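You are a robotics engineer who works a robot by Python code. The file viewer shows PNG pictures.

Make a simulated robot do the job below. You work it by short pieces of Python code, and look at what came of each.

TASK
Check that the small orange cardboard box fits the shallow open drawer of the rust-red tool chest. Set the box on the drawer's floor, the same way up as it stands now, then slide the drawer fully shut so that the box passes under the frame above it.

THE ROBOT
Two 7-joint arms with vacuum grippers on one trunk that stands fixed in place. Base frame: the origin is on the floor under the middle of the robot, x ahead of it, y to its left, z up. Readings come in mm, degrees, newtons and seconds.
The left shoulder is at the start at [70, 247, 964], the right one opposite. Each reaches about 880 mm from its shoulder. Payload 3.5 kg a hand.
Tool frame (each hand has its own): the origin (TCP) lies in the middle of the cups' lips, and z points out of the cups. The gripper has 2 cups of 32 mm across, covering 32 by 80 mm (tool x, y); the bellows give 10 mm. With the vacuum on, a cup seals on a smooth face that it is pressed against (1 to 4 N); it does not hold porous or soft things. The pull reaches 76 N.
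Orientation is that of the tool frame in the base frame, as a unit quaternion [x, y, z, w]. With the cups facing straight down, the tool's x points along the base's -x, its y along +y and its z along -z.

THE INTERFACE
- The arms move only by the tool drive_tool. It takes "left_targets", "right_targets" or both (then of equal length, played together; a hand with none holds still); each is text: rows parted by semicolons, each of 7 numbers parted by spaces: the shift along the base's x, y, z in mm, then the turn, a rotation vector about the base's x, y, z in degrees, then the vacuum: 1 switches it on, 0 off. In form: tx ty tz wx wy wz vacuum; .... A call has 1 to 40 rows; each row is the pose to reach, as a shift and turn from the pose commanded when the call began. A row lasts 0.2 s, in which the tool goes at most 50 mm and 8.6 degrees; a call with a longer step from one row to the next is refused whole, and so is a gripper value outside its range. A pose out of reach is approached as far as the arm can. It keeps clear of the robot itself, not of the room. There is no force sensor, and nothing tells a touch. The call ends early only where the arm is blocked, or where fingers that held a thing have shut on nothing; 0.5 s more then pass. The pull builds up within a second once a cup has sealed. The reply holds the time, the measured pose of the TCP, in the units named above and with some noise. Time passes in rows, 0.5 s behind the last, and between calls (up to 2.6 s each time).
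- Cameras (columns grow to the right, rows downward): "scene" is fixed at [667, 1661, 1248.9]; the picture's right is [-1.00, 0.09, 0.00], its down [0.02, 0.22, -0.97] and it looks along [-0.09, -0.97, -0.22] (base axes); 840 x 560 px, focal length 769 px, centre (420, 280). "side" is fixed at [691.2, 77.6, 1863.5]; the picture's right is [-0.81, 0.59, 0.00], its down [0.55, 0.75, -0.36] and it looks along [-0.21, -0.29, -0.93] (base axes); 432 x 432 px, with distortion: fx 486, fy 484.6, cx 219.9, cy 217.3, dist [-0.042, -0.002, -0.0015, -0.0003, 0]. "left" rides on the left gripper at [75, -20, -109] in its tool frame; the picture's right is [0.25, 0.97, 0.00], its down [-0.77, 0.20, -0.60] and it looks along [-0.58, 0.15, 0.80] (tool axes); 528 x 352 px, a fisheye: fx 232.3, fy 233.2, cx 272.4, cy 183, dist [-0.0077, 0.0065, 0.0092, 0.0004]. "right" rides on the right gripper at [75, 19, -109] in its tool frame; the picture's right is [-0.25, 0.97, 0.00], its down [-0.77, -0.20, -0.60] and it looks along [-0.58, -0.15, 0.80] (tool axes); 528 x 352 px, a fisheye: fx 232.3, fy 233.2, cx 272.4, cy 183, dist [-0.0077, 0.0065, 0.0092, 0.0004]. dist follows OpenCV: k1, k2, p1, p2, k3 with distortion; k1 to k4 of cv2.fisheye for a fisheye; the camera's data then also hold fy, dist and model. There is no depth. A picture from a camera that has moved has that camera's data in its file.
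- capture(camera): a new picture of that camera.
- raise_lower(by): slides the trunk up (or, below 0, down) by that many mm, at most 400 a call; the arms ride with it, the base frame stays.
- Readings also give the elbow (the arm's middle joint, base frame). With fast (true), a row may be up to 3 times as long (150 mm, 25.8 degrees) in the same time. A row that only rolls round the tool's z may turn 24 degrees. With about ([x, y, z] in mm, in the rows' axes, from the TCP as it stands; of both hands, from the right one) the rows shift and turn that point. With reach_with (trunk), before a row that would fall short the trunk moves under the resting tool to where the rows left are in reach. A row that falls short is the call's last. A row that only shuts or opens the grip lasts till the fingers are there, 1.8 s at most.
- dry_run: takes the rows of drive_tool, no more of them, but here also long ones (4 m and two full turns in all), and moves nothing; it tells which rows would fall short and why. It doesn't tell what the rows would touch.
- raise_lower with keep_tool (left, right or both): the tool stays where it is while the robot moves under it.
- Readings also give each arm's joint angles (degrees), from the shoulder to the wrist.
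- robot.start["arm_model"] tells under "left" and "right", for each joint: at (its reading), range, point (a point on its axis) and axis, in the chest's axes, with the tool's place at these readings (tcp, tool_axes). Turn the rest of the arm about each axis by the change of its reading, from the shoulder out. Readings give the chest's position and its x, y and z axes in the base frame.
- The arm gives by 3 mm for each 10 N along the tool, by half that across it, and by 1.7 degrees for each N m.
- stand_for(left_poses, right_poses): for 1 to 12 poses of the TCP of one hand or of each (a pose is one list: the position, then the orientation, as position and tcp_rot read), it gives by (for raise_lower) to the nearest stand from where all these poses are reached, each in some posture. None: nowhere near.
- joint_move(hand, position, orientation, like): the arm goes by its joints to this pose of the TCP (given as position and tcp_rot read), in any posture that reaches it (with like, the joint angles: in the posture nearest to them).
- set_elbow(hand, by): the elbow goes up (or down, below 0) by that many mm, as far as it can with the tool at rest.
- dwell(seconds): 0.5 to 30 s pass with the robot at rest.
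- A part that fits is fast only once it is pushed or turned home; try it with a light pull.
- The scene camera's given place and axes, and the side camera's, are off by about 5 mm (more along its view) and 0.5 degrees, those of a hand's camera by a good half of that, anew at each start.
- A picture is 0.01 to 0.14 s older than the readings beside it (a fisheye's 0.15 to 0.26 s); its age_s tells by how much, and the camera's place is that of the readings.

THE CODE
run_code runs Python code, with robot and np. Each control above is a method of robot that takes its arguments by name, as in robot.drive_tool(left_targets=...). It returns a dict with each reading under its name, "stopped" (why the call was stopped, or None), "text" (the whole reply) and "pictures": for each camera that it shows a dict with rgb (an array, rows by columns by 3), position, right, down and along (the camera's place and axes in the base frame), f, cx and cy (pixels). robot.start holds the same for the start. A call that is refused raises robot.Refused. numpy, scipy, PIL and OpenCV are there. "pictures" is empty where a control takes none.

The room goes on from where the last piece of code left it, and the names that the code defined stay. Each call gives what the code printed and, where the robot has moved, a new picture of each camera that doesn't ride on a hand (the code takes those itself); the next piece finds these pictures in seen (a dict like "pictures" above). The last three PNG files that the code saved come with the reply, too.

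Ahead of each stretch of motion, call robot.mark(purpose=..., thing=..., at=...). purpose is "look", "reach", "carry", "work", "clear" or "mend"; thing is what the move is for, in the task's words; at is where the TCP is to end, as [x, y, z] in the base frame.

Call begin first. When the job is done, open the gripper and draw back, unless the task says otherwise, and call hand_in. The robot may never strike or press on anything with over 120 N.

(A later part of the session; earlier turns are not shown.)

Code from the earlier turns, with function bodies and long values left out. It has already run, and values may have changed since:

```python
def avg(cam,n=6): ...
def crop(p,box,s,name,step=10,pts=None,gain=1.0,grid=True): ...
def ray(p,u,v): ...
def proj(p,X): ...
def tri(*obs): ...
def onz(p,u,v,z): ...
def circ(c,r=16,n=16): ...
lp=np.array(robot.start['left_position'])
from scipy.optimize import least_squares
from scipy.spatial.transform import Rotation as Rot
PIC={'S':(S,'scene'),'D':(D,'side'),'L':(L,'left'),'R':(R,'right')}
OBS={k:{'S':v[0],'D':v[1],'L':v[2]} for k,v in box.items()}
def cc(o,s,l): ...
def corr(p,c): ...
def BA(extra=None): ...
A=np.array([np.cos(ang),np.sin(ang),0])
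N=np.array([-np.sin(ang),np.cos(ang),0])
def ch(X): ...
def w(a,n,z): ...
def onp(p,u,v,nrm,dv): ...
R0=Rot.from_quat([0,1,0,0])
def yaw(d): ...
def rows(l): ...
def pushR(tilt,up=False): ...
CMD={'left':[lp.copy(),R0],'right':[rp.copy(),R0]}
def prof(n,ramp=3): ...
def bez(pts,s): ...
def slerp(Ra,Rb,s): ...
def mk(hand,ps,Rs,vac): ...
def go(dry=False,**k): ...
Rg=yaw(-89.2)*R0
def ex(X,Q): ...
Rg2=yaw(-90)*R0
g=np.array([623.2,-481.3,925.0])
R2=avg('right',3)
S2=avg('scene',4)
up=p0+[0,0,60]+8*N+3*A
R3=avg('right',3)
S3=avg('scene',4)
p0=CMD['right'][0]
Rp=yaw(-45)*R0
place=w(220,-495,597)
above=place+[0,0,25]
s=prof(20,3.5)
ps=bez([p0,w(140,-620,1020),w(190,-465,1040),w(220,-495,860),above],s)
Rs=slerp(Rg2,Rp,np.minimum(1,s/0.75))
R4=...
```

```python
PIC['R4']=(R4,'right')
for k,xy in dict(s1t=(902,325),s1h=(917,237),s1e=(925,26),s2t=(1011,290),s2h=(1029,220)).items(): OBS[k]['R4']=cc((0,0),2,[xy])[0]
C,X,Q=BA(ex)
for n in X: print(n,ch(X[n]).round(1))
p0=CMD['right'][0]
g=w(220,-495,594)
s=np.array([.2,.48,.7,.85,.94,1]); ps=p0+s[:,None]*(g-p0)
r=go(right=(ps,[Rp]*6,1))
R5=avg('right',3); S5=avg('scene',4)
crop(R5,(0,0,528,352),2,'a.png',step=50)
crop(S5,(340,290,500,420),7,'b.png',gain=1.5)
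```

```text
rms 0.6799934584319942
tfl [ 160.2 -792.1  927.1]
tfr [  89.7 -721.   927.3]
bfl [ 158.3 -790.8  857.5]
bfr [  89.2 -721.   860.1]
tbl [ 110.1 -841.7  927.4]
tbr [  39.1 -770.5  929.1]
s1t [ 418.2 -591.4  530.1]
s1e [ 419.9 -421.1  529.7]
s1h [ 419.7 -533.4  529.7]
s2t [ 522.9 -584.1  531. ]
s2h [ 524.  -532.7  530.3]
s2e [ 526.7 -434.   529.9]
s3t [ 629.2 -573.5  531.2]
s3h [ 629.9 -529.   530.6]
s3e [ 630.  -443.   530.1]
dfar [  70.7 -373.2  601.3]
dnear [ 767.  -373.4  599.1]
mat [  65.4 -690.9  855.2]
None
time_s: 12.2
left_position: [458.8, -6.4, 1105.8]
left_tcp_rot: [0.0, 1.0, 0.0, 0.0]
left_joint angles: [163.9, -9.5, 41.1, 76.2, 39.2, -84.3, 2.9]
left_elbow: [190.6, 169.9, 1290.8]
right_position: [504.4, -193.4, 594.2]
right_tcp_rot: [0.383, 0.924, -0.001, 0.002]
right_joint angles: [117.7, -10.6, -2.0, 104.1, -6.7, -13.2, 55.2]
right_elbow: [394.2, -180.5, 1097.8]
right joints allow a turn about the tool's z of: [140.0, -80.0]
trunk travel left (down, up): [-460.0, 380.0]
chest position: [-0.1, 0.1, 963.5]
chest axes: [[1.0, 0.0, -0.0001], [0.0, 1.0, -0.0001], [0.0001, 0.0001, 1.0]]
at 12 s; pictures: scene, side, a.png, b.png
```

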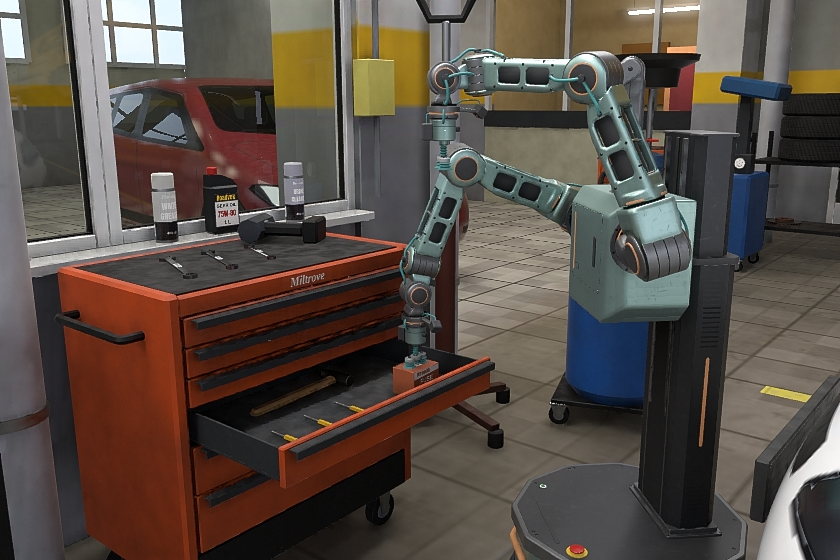

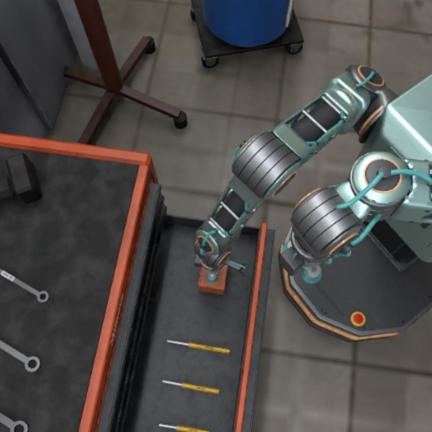

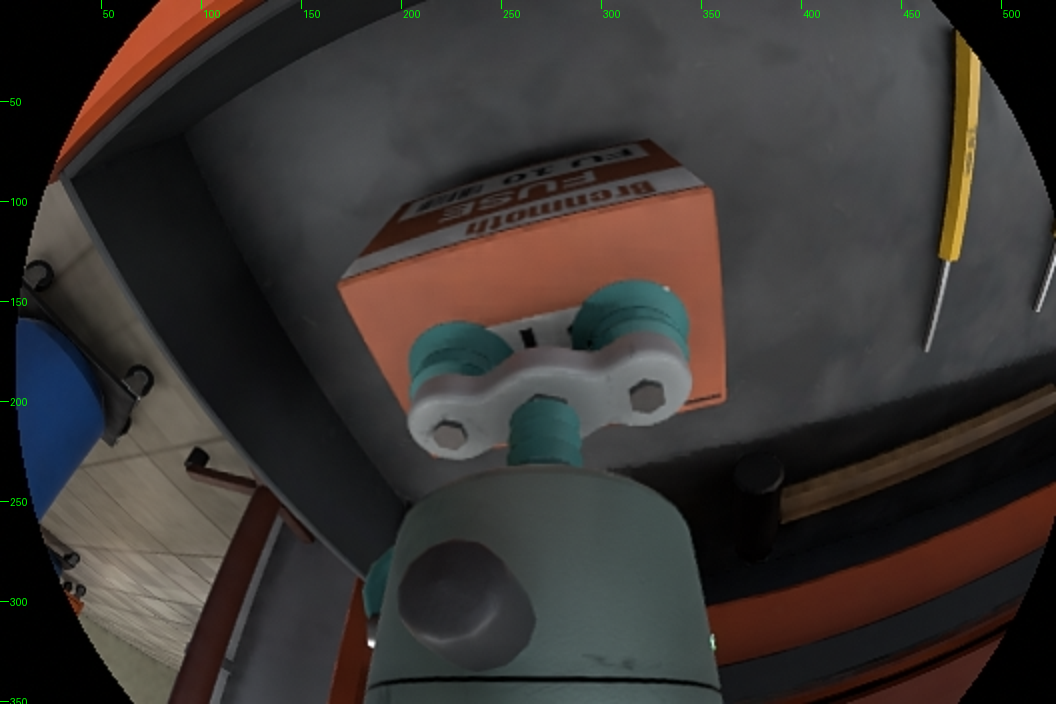

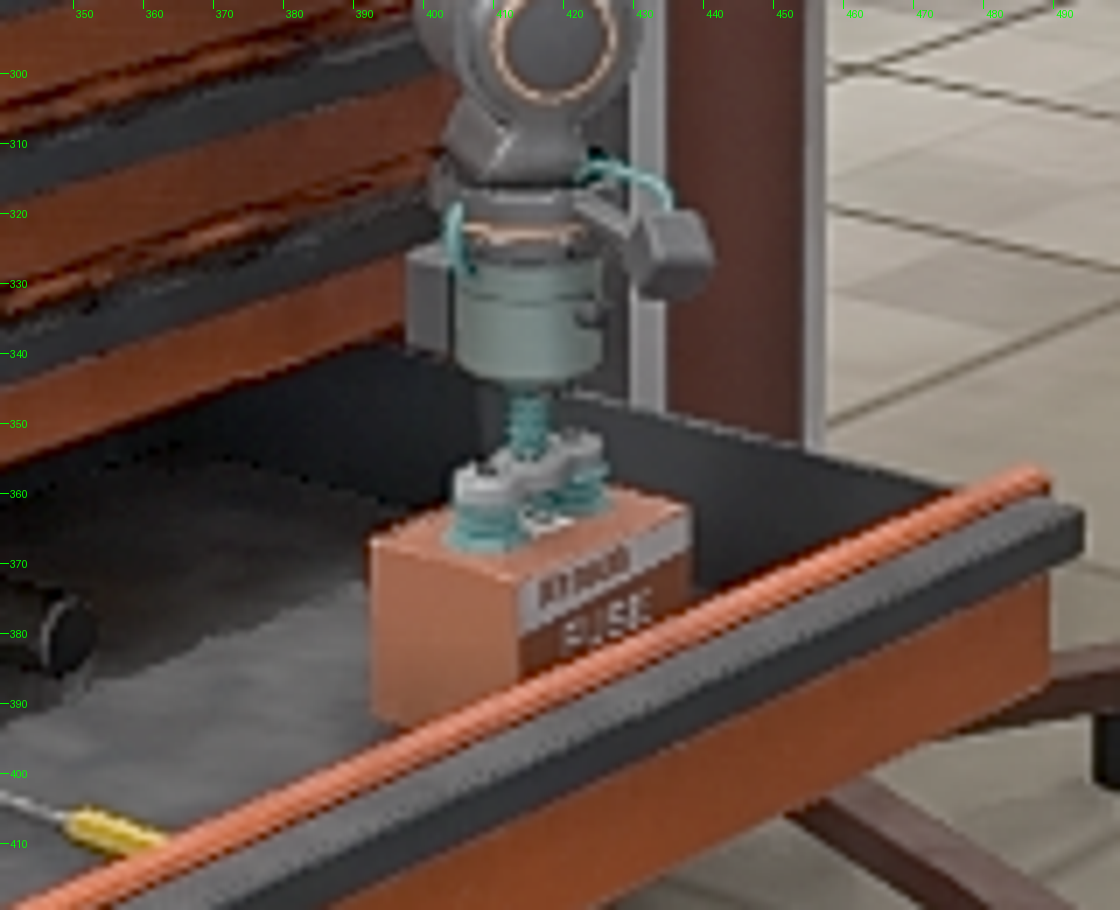

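```python
p0=CMD['right'][0]
r=go(right=(np.array([p0-[0,0,1.8],p0-[0,0,3]]),[Rp]*2,1))
```

```text
None
time_s: 12.9
left_position: [458.2, -6.4, 1106.0]
left_tcp_rot: [0.0, 1.0, 0.0, 0.0]
left_joint angles: [163.9, -9.5, 41.1, 76.2, 39.2, -84.3, 2.9]
left_elbow: [190.6, 169.9, 1290.8]
right_position: [505.1, -194.3, 592.5]
right_tcp_rot: [0.384, 0.924, 0.001, 0.002]
right_joint angles: [117.5, -10.4, -2.1, 104.1, -6.9, -12.9, 55.0]
right_elbow: [397.3, -183.4, 1098.9]
right joints allow a turn about the tool's z of: [140.0, -80.0]
trunk travel left (down, up): [-460.0, 380.0]
chest position: [-0.6, 0.1, 963.5]
chest axes: [[1.0, -0.0001, 0.0005], [0.0001, 1.0, -0.0002], [-0.0005, 0.0002, 1.0]]
at 13 s; pictures: scene, side
```

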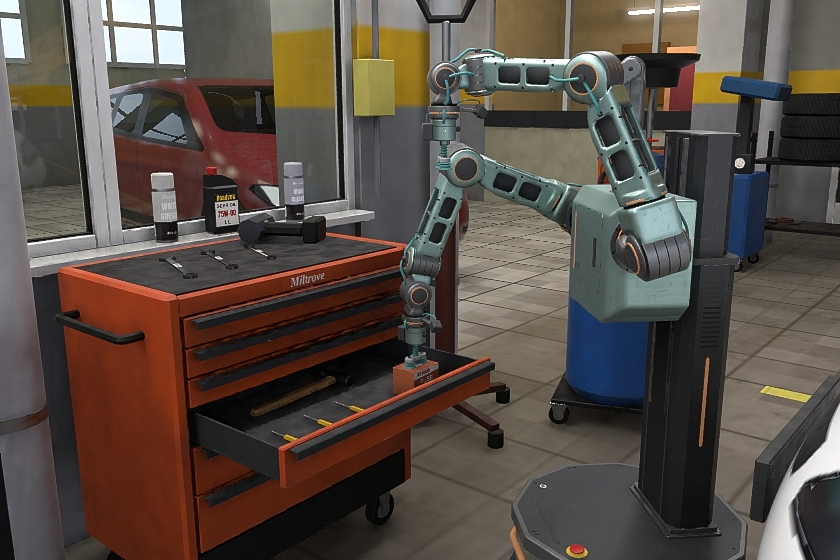

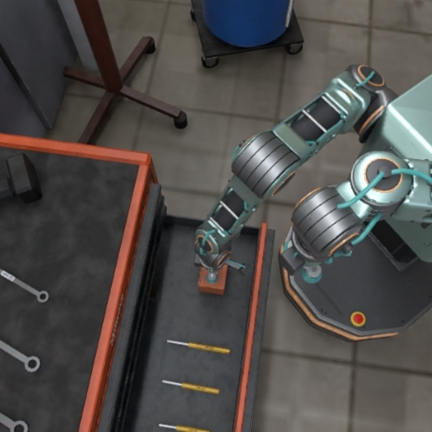

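```python
AM=robot.start['arm_model']
def fk(hand,q,cz):
    m=AM[hand]; Rr=np.eye(3); t=np.zeros(3); pts=[]
    for i in range(7):
        p=np.array(m['point'][i]); ax=np.array(m['axis'][i]); pts.append(Rr@p+t)
        Ri=Rot.from_rotvec(ax/np.linalg.norm(ax)*np.radians(q[i]-m['at'][i])).as_matrix()
        t=Rr@(p-Ri@p)+t; Rr=Rr@Ri
    o=np.array([0,0,cz])
    return Rr@np.array(m['tcp'])+t+o, Rot.from_matrix(Rr@np.array(m['tool_axes']).T), np.array(pts)+o
def ik(hand,p,Rt,q0,cz):
    rg=np.array(AM[hand]['range'])
    def f(q):
        a,b,_=fk(hand,q,cz); return np.r_[a-p,(b*Rt.inv()).as_rotvec(degrees=True)*5,(q-q0)*0.05]
    s=least_squares(f,np.clip(q0,rg[:,0]+.1,rg[:,1]-.1),bounds=(rg[:,0],rg[:,1])); return s.x,np.linalg.norm(s.fun[:6])
RP=pushR(0)
for a in (380,400,418):
    print(a,robot.stand_for(left_poses=[[float(v) for v in [*w(a,n,546),*RP.as_quat()]] for n in(-335,-450,-560,-680)])['text'])
for dz in (-250,-300):
    print('trunk',dz)
    l0=lp+[0,0,dz]; q=np.array(AM['left']['at'])
    s=prof(15); ps=bez([l0,w(380,-250,l0[2]-80),w(410,-250,546),w(410,-340,546)],s); Rs=slerp(R0,RP,s)
    ps=list(ps)+[w(410,n,546) for n in np.linspace(-380,-680,7)]; Rs+= [RP]*7
    for i,(p,Rr) in enumerate(zip(ps,Rs)):
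        q,e=ik('left',p,Rr,q,963.4+dz)
        if i%2==1: print(ch(p).round(0),q.round(0),round(e,1),'elbow',ch(fk('left',q,963.4+dz)[2][3]).round(0))
p0=CMD['right'][0]; park=w(0,-520,970)
s=prof(13); psr=np.vstack([[p0,p0,p0],bez([p0,p0+[0,0,200],park],s)])
go(dry=True,right=(psr,[Rp]*len(psr),0))
q=np.array(r['right_joint angles'])
for p in psr: q,e=ik('right',p,Rp,q,963.4)
print(q,e,fk('right',q,963.4)[2][3]); print('stand post',onz(Q['D'],113,90,110))
```

```text
380 by: -300.0
400 by: -300.0
418 by: -300.0
trunk -250
[ 330. -317.  840.] [165.  -2.  46.  86.  39. -72.   4.] 0.0 elbow [ 277.   19. 1052.]
[ 352. -292.  794.] [167.  10.  49. 108.  34. -46.   7.] 0.0 elbow [ 325.   83. 1055.]
[ 370. -277.  739.] [166.  19.  47. 126.  29. -17.   5.] 0.0 elbow [ 364.  118. 1044.]
[ 385. -271.  682.] [159.  25.  42. 139.  24.  14.  -4.] 0.0 elbow [ 417.  116. 1016.]
[ 397. -276.  624.] [138.  36.  40. 144.  11.  43. -37.] 0.1 elbow [517. 106. 920.]
[ 407. -297.  569.] [ 101.   47.   46.  137.  -33.   42. -102.] 0.1 elbow [581. 117. 741.]
[ 410. -333.  546.] [  88.   42.   49.  126.  -49.   30. -117.] 0.0 elbow [579.  84. 685.]
[ 410. -380.  546.] [  88.   36.   52.  118.  -47.   30. -112.] 0.0 elbow [572.  44. 682.]
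[ 410. -480.  546.] [ 88.  23.  57. 100. -37.  30. -99.] 0.0 elbow [545. -31. 682.]
[ 410. -580.  546.] [ 85.  10.  62.  77. -28.  24. -88.] 0.0 elbow [ 500. -100.  670.]
[ 410. -680.  546.] [ 80.  -8.  66.  41. -21.   8. -80.] 0.1 elbow [ 410. -172.  640.]
trunk -300
[ 329. -318.  792.] [165.  -3.  46.  86.  39. -73.   4.] 0.0 elbow [ 276.   18. 1002.]
[ 350. -294.  754.] [167.  10.  49. 106.  34. -47.   7.] 0.0 elbow [ 321.   83. 1006.]
[ 368. -278.  707.] [168.  19.  47. 124.  30. -21.   5.] 0.0 elbow [358. 125. 996.]
[ 384. -271.  658.] [162.  25.  43. 137.  25.   9.  -4.] 0.0 elbow [406. 133. 972.]
[ 397. -276.  607.] [145.  35.  40. 143.  14.  37. -30.] 0.0 elbow [493. 122. 900.]
[ 407. -300.  562.] [112.  47.  45. 139. -23.  44. -88.] 0.1 elbow [574. 124. 741.]
[ 410. -334.  546.] [  97.   44.   49.  130.  -43.   34. -110.] 0.0 elbow [581.  92. 678.]
[ 410. -380.  546.] [  96.   37.   51.  122.  -42.   33. -106.] 0.0 elbow [575.  51. 676.]
[ 410. -480.  546.] [ 95.  24.  57. 104. -33.  33. -93.] 0.0 elbow [549. -26. 678.]
[ 410. -580.  546.] [ 92.  11.  62.  81. -24.  26. -83.] 0.0 elbow [506. -97. 663.]
[ 410. -680.  546.] [ 87.  -6.  65.  48. -18.  12. -76.] 0.0 elbow [ 426. -169.  631.]
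every row is in reach
[170.   -15.77 -42.91 124.07 -32.94 -54.68  30.81] 0.0033512501078142107 [ 152.98 -169.77 1303.75]
stand post [  309.47 -1195.09   110.  ]
at 13 s; pictures: scene, side
```

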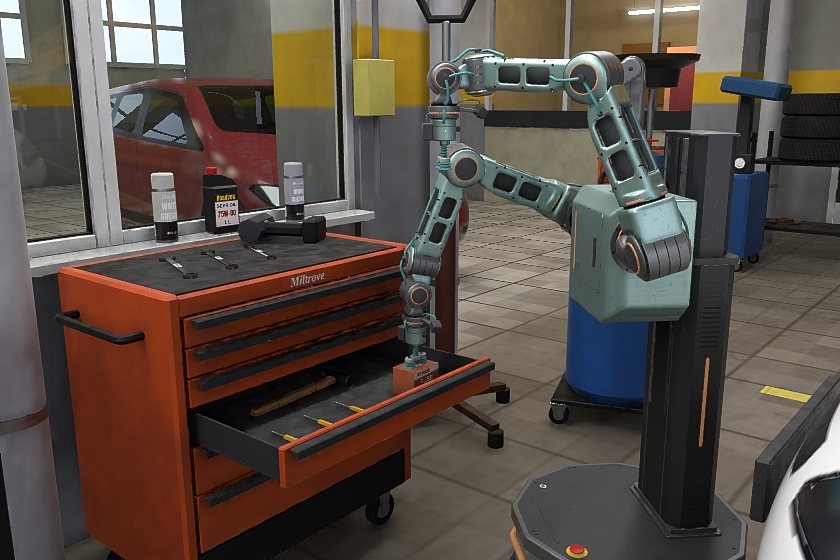

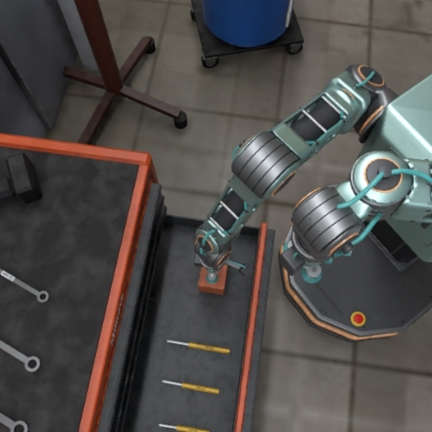

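```python
p0=CMD['right'][0]; park=w(-50,-560,955)
s=prof(15,3.5); psr=np.vstack([[p0,p0,p0+[0,0,2]],bez([p0+[0,0,2],p0+[0,0,170],park],s)])
if 'every row' in go(dry=True,right=(psr,[Rp]*len(psr),0))['text']:
    robot.mark(purpose='clear',thing='small orange cardboard box',at=[float(v) for v in park])
    r=go(right=(psr,[Rp]*len(psr),0))
    S6=avg('scene',4);D6=avg('side',4);L6=avg('left',3)
    bx=np.array([w(220+sa*50,-495+sn*35.5,593) for sa in(1,-1) for sn in(1,-1)])
    crop(S6,(340,290,500,420),7,'a.png',gain=1.5,pts=proj(corr(S6,C['scene']),bx))
    crop(D6,(150,210,290,360),6,'b.png',gain=1.5,pts=proj(corr(D6,C['side']),bx))
```

```text
every row is in reach
None
time_s: 17.3
left_position: [458.5, -6.5, 1105.9]
left_tcp_rot: [0.0, 1.0, 0.0, 0.0]
left_joint angles: [164.0, -9.5, 41.1, 76.2, 39.2, -84.4, 2.8]
left_elbow: [190.6, 169.9, 1290.8]
right_position: [360.8, -431.5, 956.1]
right_tcp_rot: [0.383, 0.924, 0.0, 0.0]
right_joint angles: [166.8, -8.7, -48.3, 121.8, -26.1, -52.7, 19.4]
right_elbow: [169.3, -215.0, 1304.7]
right joints allow a turn about the tool's z of: [150.0, -190.0]
trunk travel left (down, up): [-460.0, 380.0]
chest position: [-0.2, -0.2, 963.1]
chest axes: [[1.0, 0.0, 0.0], [0.0, 1.0, 0.0002], [0.0, -0.0002, 1.0]]
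at 17 s; pictures: scene, side, a.png, b.png
```

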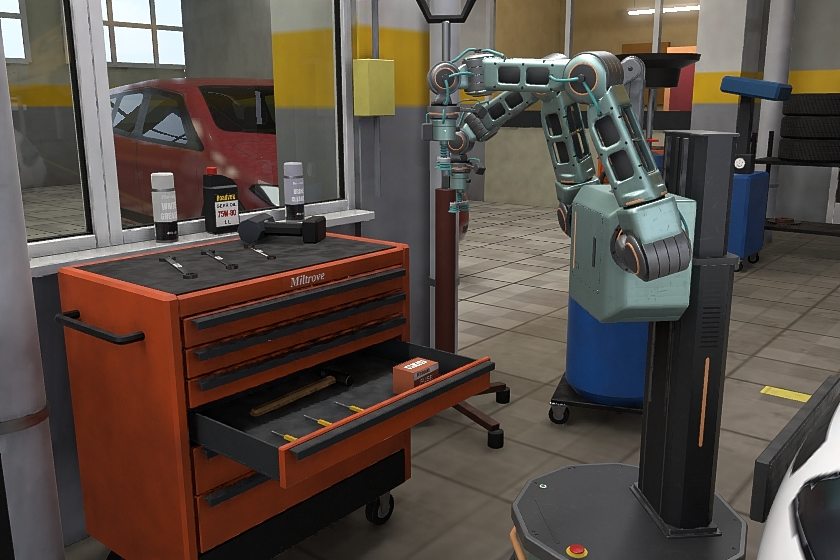

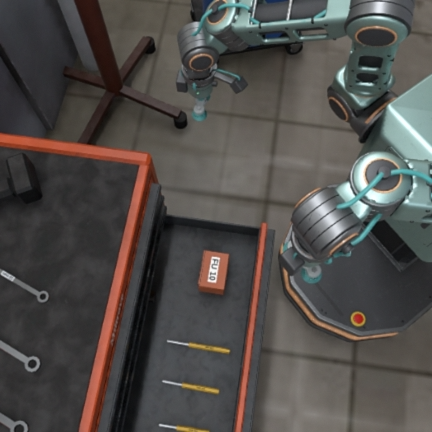

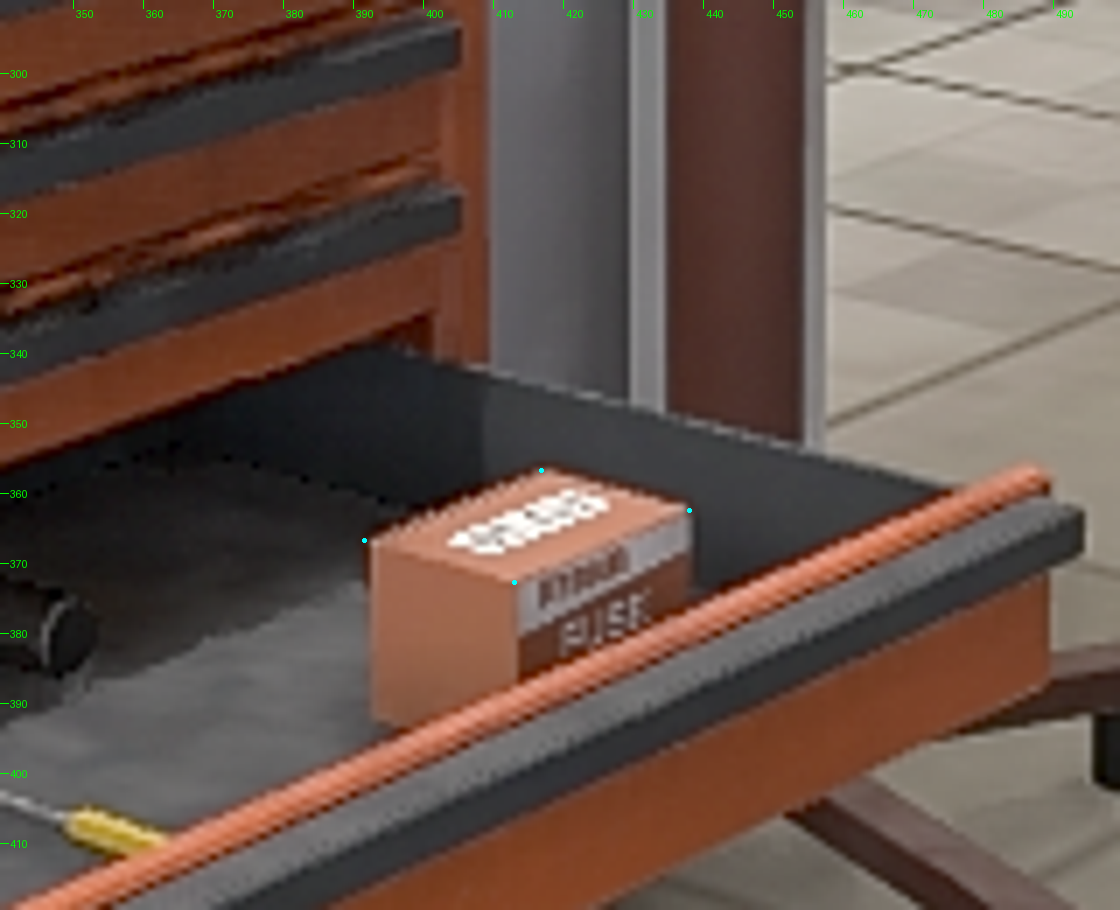

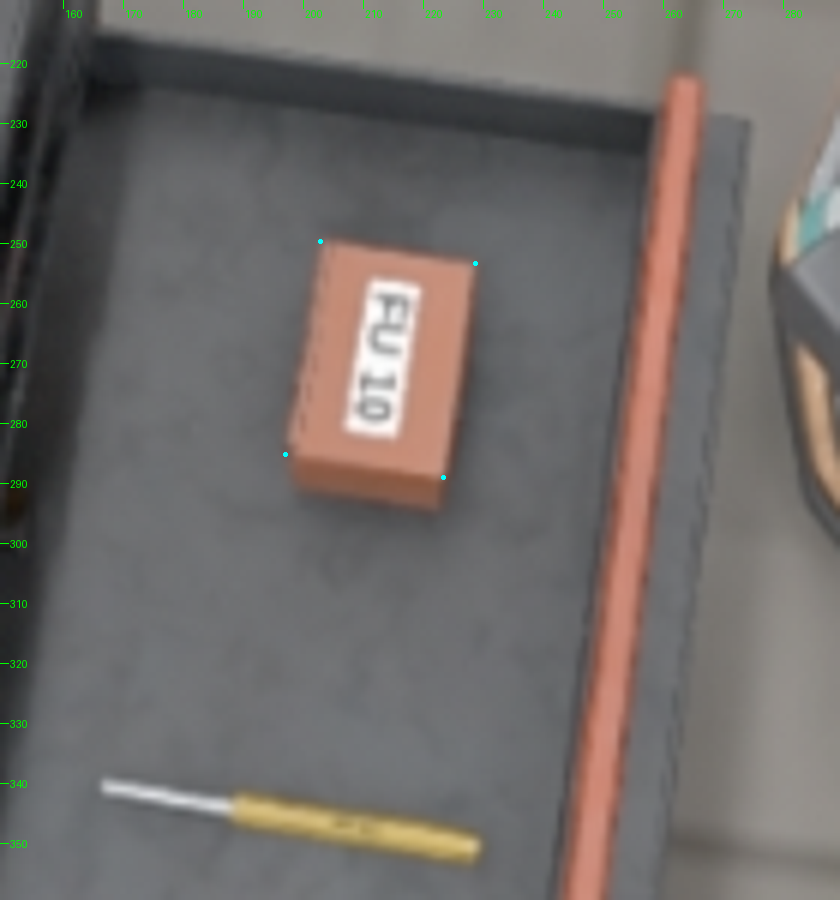

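```python
s_=Q['S']
for nm,xy in dict(updrawer_botcorner=(122,471),front_bot=(695,950),front_top_out=(688,724)).items():
    print(nm,ch(onp(s_,*cc((170,330),6,[xy])[0],A,767)).round(1))
for nm,xy in dict(h_top=(762,738),h_bot=(768,787),lowh_top=(222,738)).items():
    print(nm,ch(onp(s_,*cc((170,330),6,[xy])[0],A,752)).round(1))
print('trunk corner',onz(Q['D'],383,106,1030))
pre=w(415,-345,545)
robot.mark(purpose='reach',thing='open drawer of the tool chest',at=[float(v) for v in pre])
r=robot.raise_lower(by=-300); print(r['text'])
for h in CMD: CMD[h][0]=CMD[h][0]+[0,0,-300]
l0=CMD['left'][0]
s=prof(16); psl=bez([l0,w(410,-290,l0[2]-80),w(440,-265,545),pre],s); Rsl=slerp(R0,RP,s)
pp=[w(415,n,545) for n in np.linspace(-380,-682,8)]
go(dry=True,left=(list(psl)+pp,Rsl+[RP]*8,0))
for p in psl: print(ch(p).round(0))
```

```text
updrawer_botcorner [ 767.  -672.3  604. ]
front_bot [ 767.  -365.9  518.9]
front_top_out [ 767.  -364.1  598.5]
h_top [ 752.  -346.1  593.6]
h_bot [ 752.  -344.2  577.1]
lowh_top [ 752.  -644.4  502.7]
trunk corner [  90.24 -169.31 1030.  ]
time_s: 21.5
left_position: [459.2, -6.6, 807.0]
left_tcp_rot: [0.0, 1.0, 0.0, 0.0]
left_joint angles: [163.9, -9.5, 41.1, 76.0, 39.5, -84.4, 2.5]
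left_elbow: [188.9, 166.5, 994.6]
right_position: [360.3, -432.2, 655.6]
right_tcp_rot: [0.383, 0.924, -0.002, 0.0]
right_joint angles: [166.5, -8.8, -48.5, 121.7, -26.4, -52.7, 19.5]
right_elbow: [175.5, -214.0, 1006.5]
trunk travel left (down, up): [-160.0, 680.0]
chest position: [-0.9, -0.8, 665.0]
chest axes: [[1.0, 0.0, -0.0001], [0.0, 1.0, 0.0001], [0.0001, -0.0001, 1.0]]
every row is in reach
[ 323. -329.  803.]
[ 332. -325.  793.]
[ 346. -318.  778.]
[ 359. -312.  759.]
[ 372. -306.  739.]
[ 383. -302.  719.]
[ 392. -298.  697.]
[ 401. -295.  675.]
[ 408. -293.  653.]
[ 415. -293.  629.]
[ 420. -295.  606.]
[ 423. -300.  583.]
[ 423. -311.  562.]
[ 420. -327.  549.]
[ 417. -340.  545.]
[ 415. -345.  545.]
at 21 s; pictures: scene, side
```

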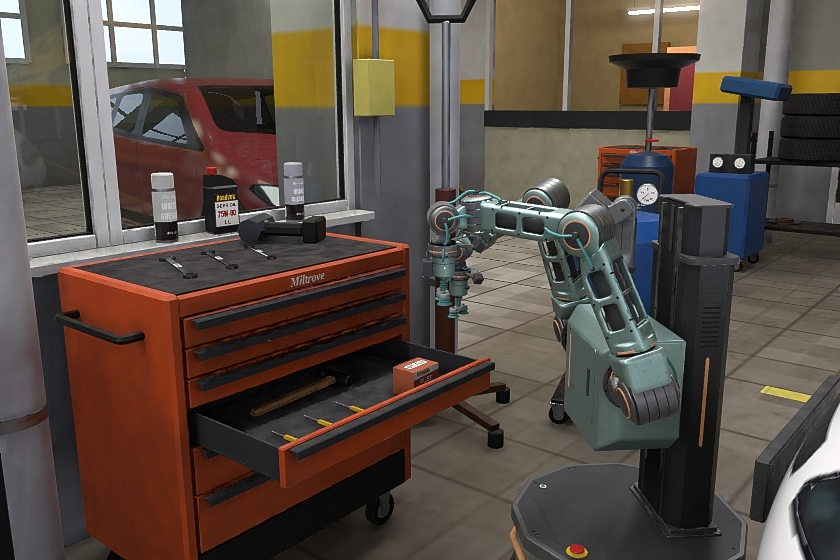

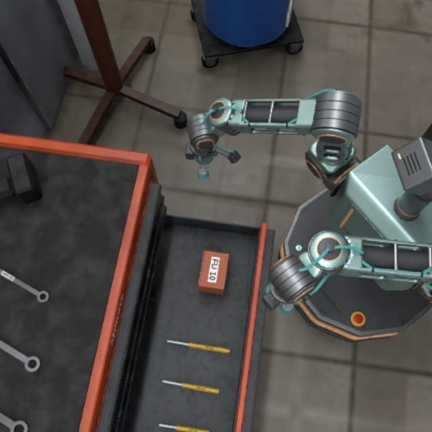

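```python
robot.mark(purpose='reach',thing='open drawer of the tool chest',at=[float(v) for v in pre])
r=go(left=(psl,Rsl,0))
print(ch(np.array(r['left_position'])))
S7=avg('scene',3);L7=avg('left',3)
crop(S7,(340,330,560,500),5,'a.png',gain=1.4)
crop(L7,(0,0,528,352),2,'b.png',step=50,gain=1.3)
go(dry=True,left=(pp,[RP]*8,0))
```

```text
None
time_s: 25.0
left_position: [535.6, 50.5, 545.1]
left_tcp_rot: [0.27, 0.654, -0.27, 0.654]
left_joint angles: [93.2, 44.0, 53.3, 127.7, -41.5, 31.3, -111.6]
left_elbow: [343.3, 478.2, 663.1]
right_position: [359.3, -431.9, 654.5]
right_tcp_rot: [0.383, 0.924, -0.002, 0.0]
right_joint angles: [166.5, -8.8, -48.5, 121.8, -26.4, -52.6, 19.5]
right_elbow: [172.9, -214.0, 1005.4]
left joints allow a turn about the tool's z of: [60.0, -290.0]
trunk travel left (down, up): [-160.0, 680.0]
chest position: [-0.8, -0.7, 665.0]
chest axes: [[1.0, 0.0002, -0.0002], [-0.0002, 1.0, 0.0], [0.0002, 0.0, 1.0]]
[ 414.44 -343.02  545.1 ]
every row is in reach
at 25 s; pictures: scene, side, a.png, b.png
```

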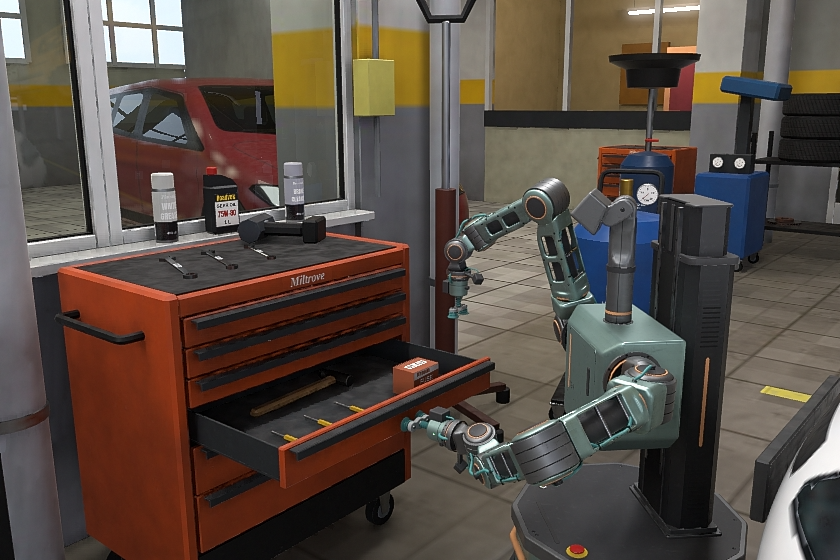

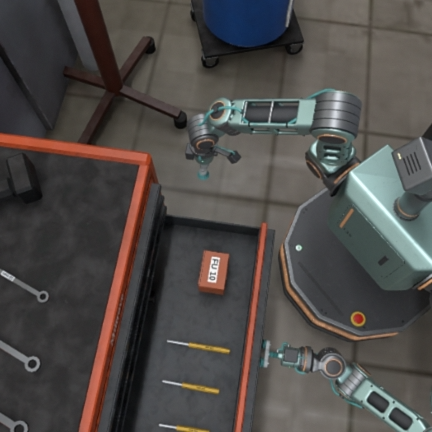

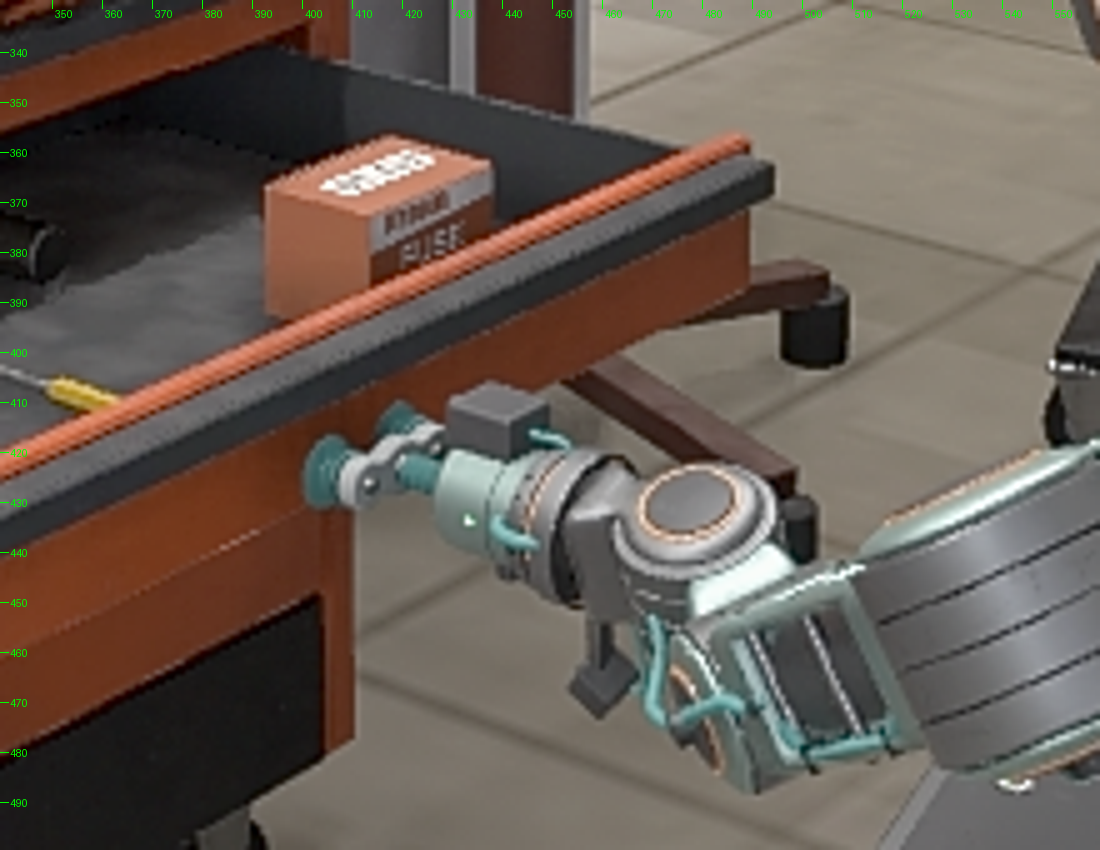

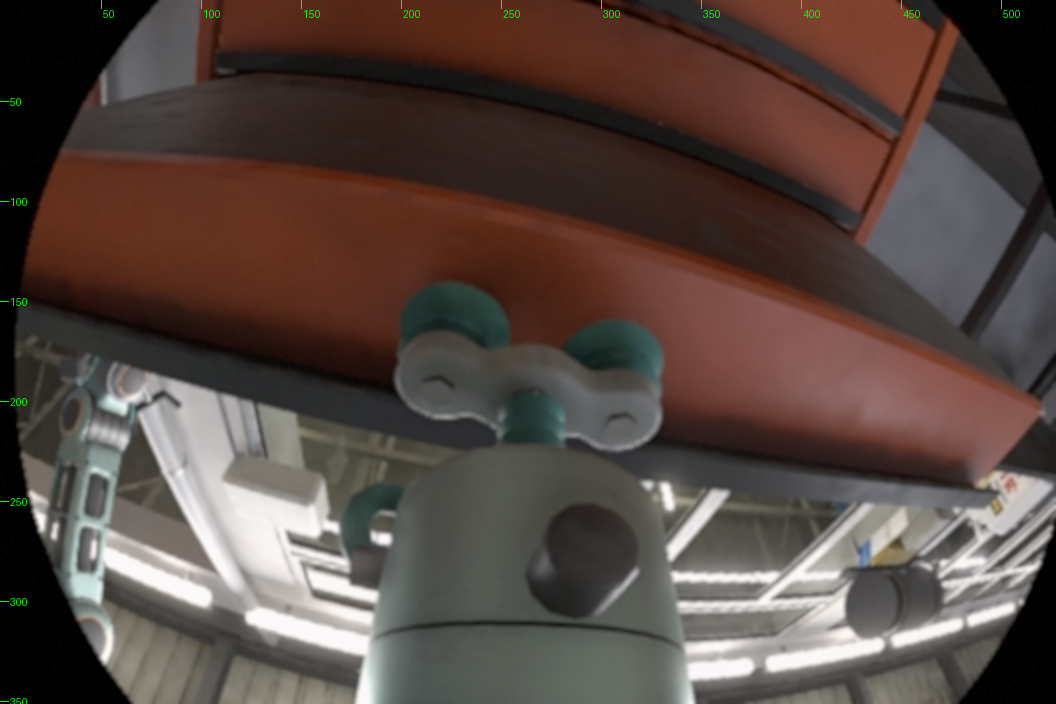

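```python
steps=[6,9,8,8,10,13,15,16,16,16,16,16,15,13,11,8,4]
ns=-345-np.cumsum(steps); print(ns[-1])
robot.mark(purpose='work',thing='open drawer of the tool chest',at=[float(v) for v in w(415,-673,545)])
r=go(left=([w(415,n,545) for n in ns],[RP]*len(ns),0))
t=ch(np.array(r['left_position']));print(t)
S8=avg('scene',4);D8=avg('side',4)
tr=t[1]+365
bx=np.array([w(220+sa*50,-495+tr+sn*35.5,593) for sa in(1,-1) for sn in(1,-1)]+[X['dfar']+tr*N,X['s1e']+tr*N,X['s2e']+tr*N])
crop(S8,(300,290,460,420),7,'a.png',gain=1.5,pts=proj(corr(S8,C['scene']),bx))
crop(D8,(120,200,260,400),5,'b.png',gain=1.5,pts=proj(corr(D8,C['side']),bx))
```

```text
-545
None
time_s: 28.8
left_position: [677.4, -91.2, 544.1]
left_tcp_rot: [0.269, 0.653, -0.271, 0.654]
left_joint angles: [92.3, 16.9, 61.7, 90.0, -26.6, 28.2, -87.5]
left_elbow: [421.9, 323.0, 662.4]
right_position: [359.2, -431.5, 654.8]
right_tcp_rot: [0.383, 0.924, -0.002, 0.0]
right_joint angles: [166.5, -8.9, -48.5, 121.8, -26.4, -52.6, 19.5]
right_elbow: [172.4, -216.2, 1006.8]
left joints allow a turn about the tool's z of: [140.0, -320.0]
trunk travel left (down, up): [-160.0, 680.0]
chest position: [-0.8, -0.6, 665.1]
chest axes: [[1.0, 0.0, -0.0001], [0.0, 1.0, -0.0002], [0.0001, 0.0002, 1.0]]
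[ 414.51 -543.48  544.1 ]
at 29 s; pictures: scene, side, a.png, b.png
```

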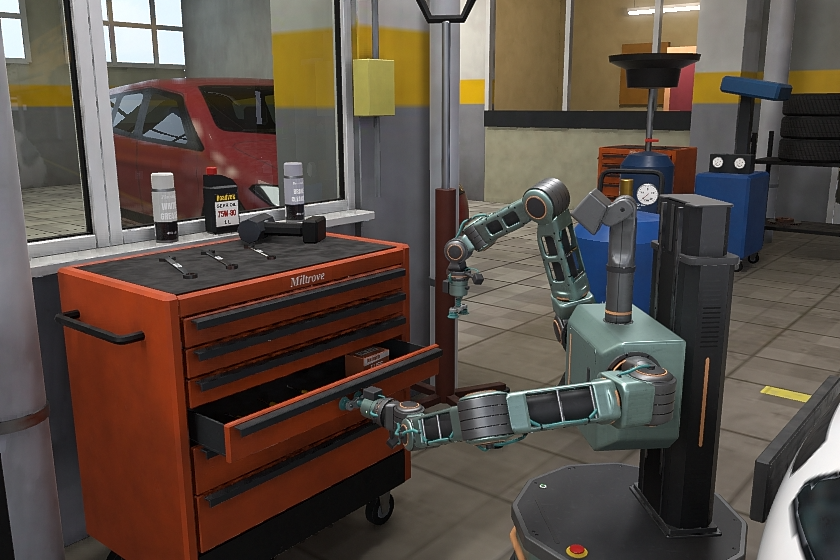

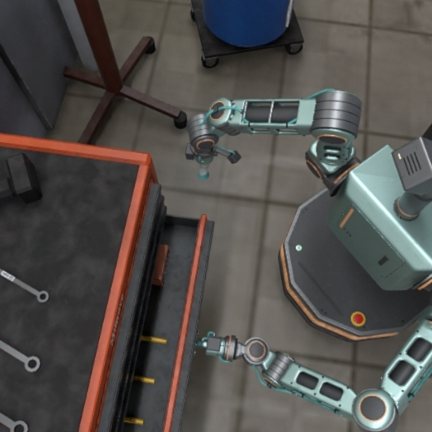

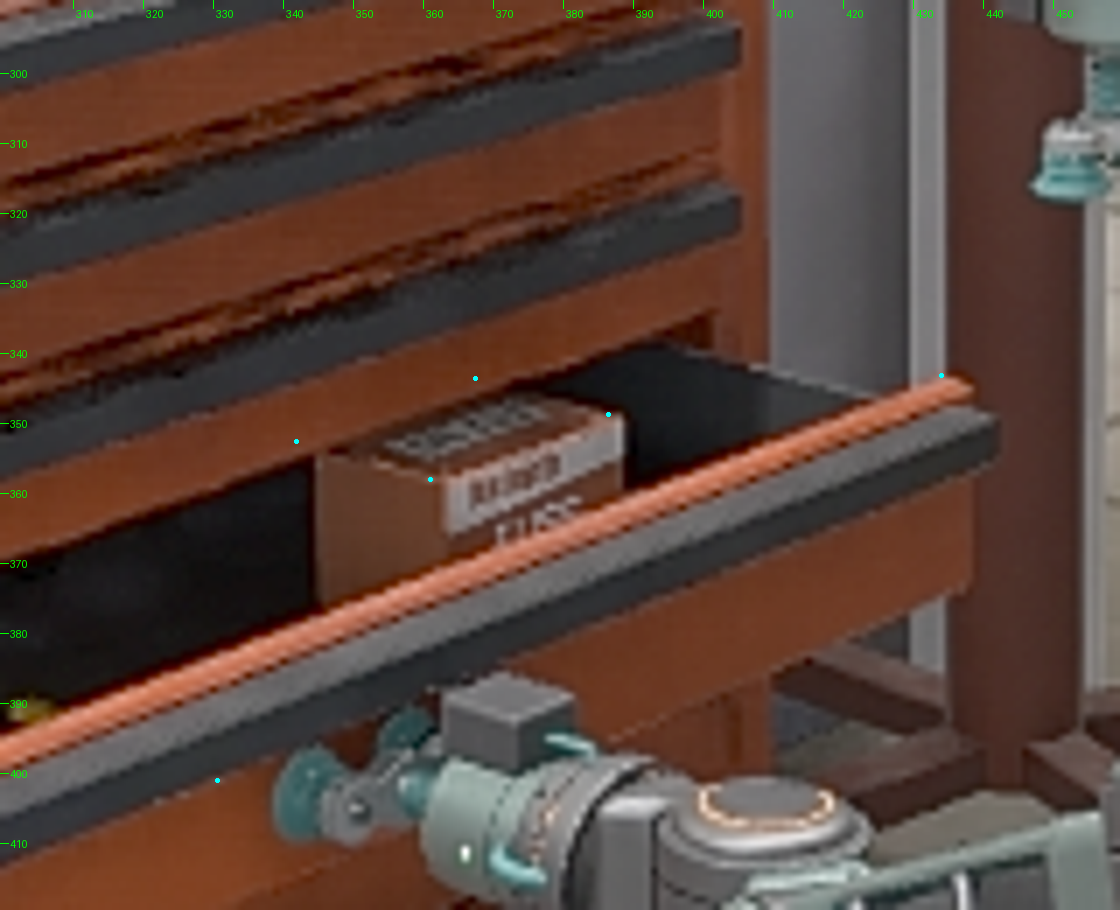

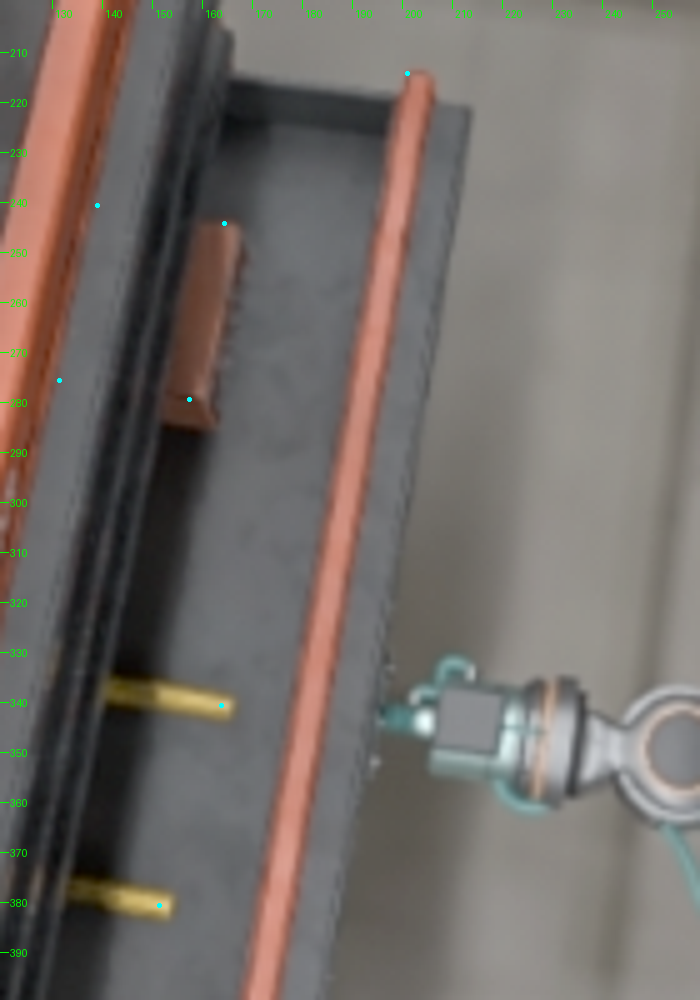

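```python
s8=corr(S8,C['scene'])
pts=[w(767,n,z) for n in(-536,-672) for z in(598.5,519)]
crop(S8,(175,385,265,475),11,'a.png',gain=1.6,pts=proj(s8,pts))
d8=corr(D8,C['side'])
print(ch(onz(d8,*cc((120,200),5,[(420,71)])[0],601)), ch(onz(Q['D'],263.9,222.3,601)))
print(ch(onz(d8,*cc((120,200),5,[(239,224)])[0],593)),ch(onz(Q['D'],*cc((150,210),6,[(477,262)])[0],593)))
```

```text
[  68.12 -545.16  601.  ] [  68.76 -375.21  601.  ]
[ 169.03 -629.96  593.  ] [ 169.23 -458.84  593.  ]
at 29 s; pictures: a.png
```

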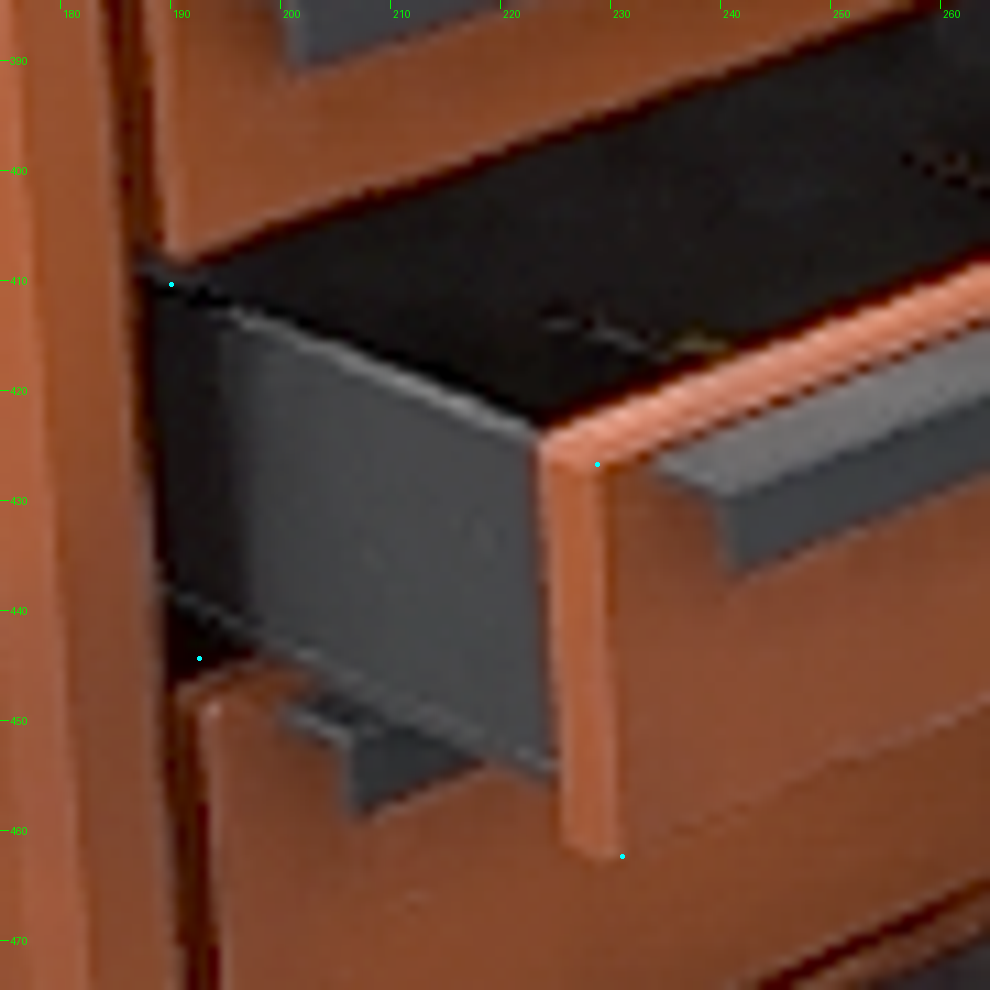

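```python
steps=[5,10,14,16,16,16,15,13,11,8,6,4,3,1]
ns=-545-np.cumsum(steps); print(ns[-1])
mv=([w(415,n,545) for n in ns],[RP]*len(ns),0)
if 'every row' in go(dry=True,left=mv)['text']:
    robot.mark(purpose='work',thing='open drawer of the tool chest',at=[float(v) for v in w(415,-681,545)])
    r=go(left=mv)
    t=ch(np.array(r['left_position']));print(t)
    S9=avg('scene',4);D9=avg('side',4);R9=avg('right',4)
    crop(S9,(175,365,265,475),9,'a.png',gain=1.6,pts=proj(s8,pts))
    crop(S9,(350,290,440,400),9,'b.png',gain=1.6)
    crop(R9,(0,0,528,352),2,'c.png',gain=1.4,step=50)
```

```text
-683
every row is in reach
None
time_s: 31.9
left_position: [771.7, -184.7, 546.3]
left_tcp_rot: [0.269, 0.653, -0.271, 0.654]
left_joint angles: [86.5, -5.2, 65.6, 48.7, -18.1, 11.9, -76.7]
left_elbow: [419.3, 187.1, 632.0]
right_position: [360.6, -431.1, 655.3]
right_tcp_rot: [0.383, 0.924, -0.002, 0.0]
right_joint angles: [166.6, -8.8, -48.5, 121.7, -26.4, -52.7, 19.6]
right_elbow: [171.5, -215.4, 1005.2]
left joints allow a turn about the tool's z of: [150.0, -320.0]
trunk travel left (down, up): [-160.0, 680.0]
chest position: [-0.6, 0.4, 663.0]
chest axes: [[1.0, 0.0009, 0.0009], [-0.0009, 1.0, -0.0009], [-0.0009, 0.0009, 1.0]]
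[ 415.07 -676.28  546.3 ]
at 32 s; pictures: scene, side, a.png, b.png, c.png
```

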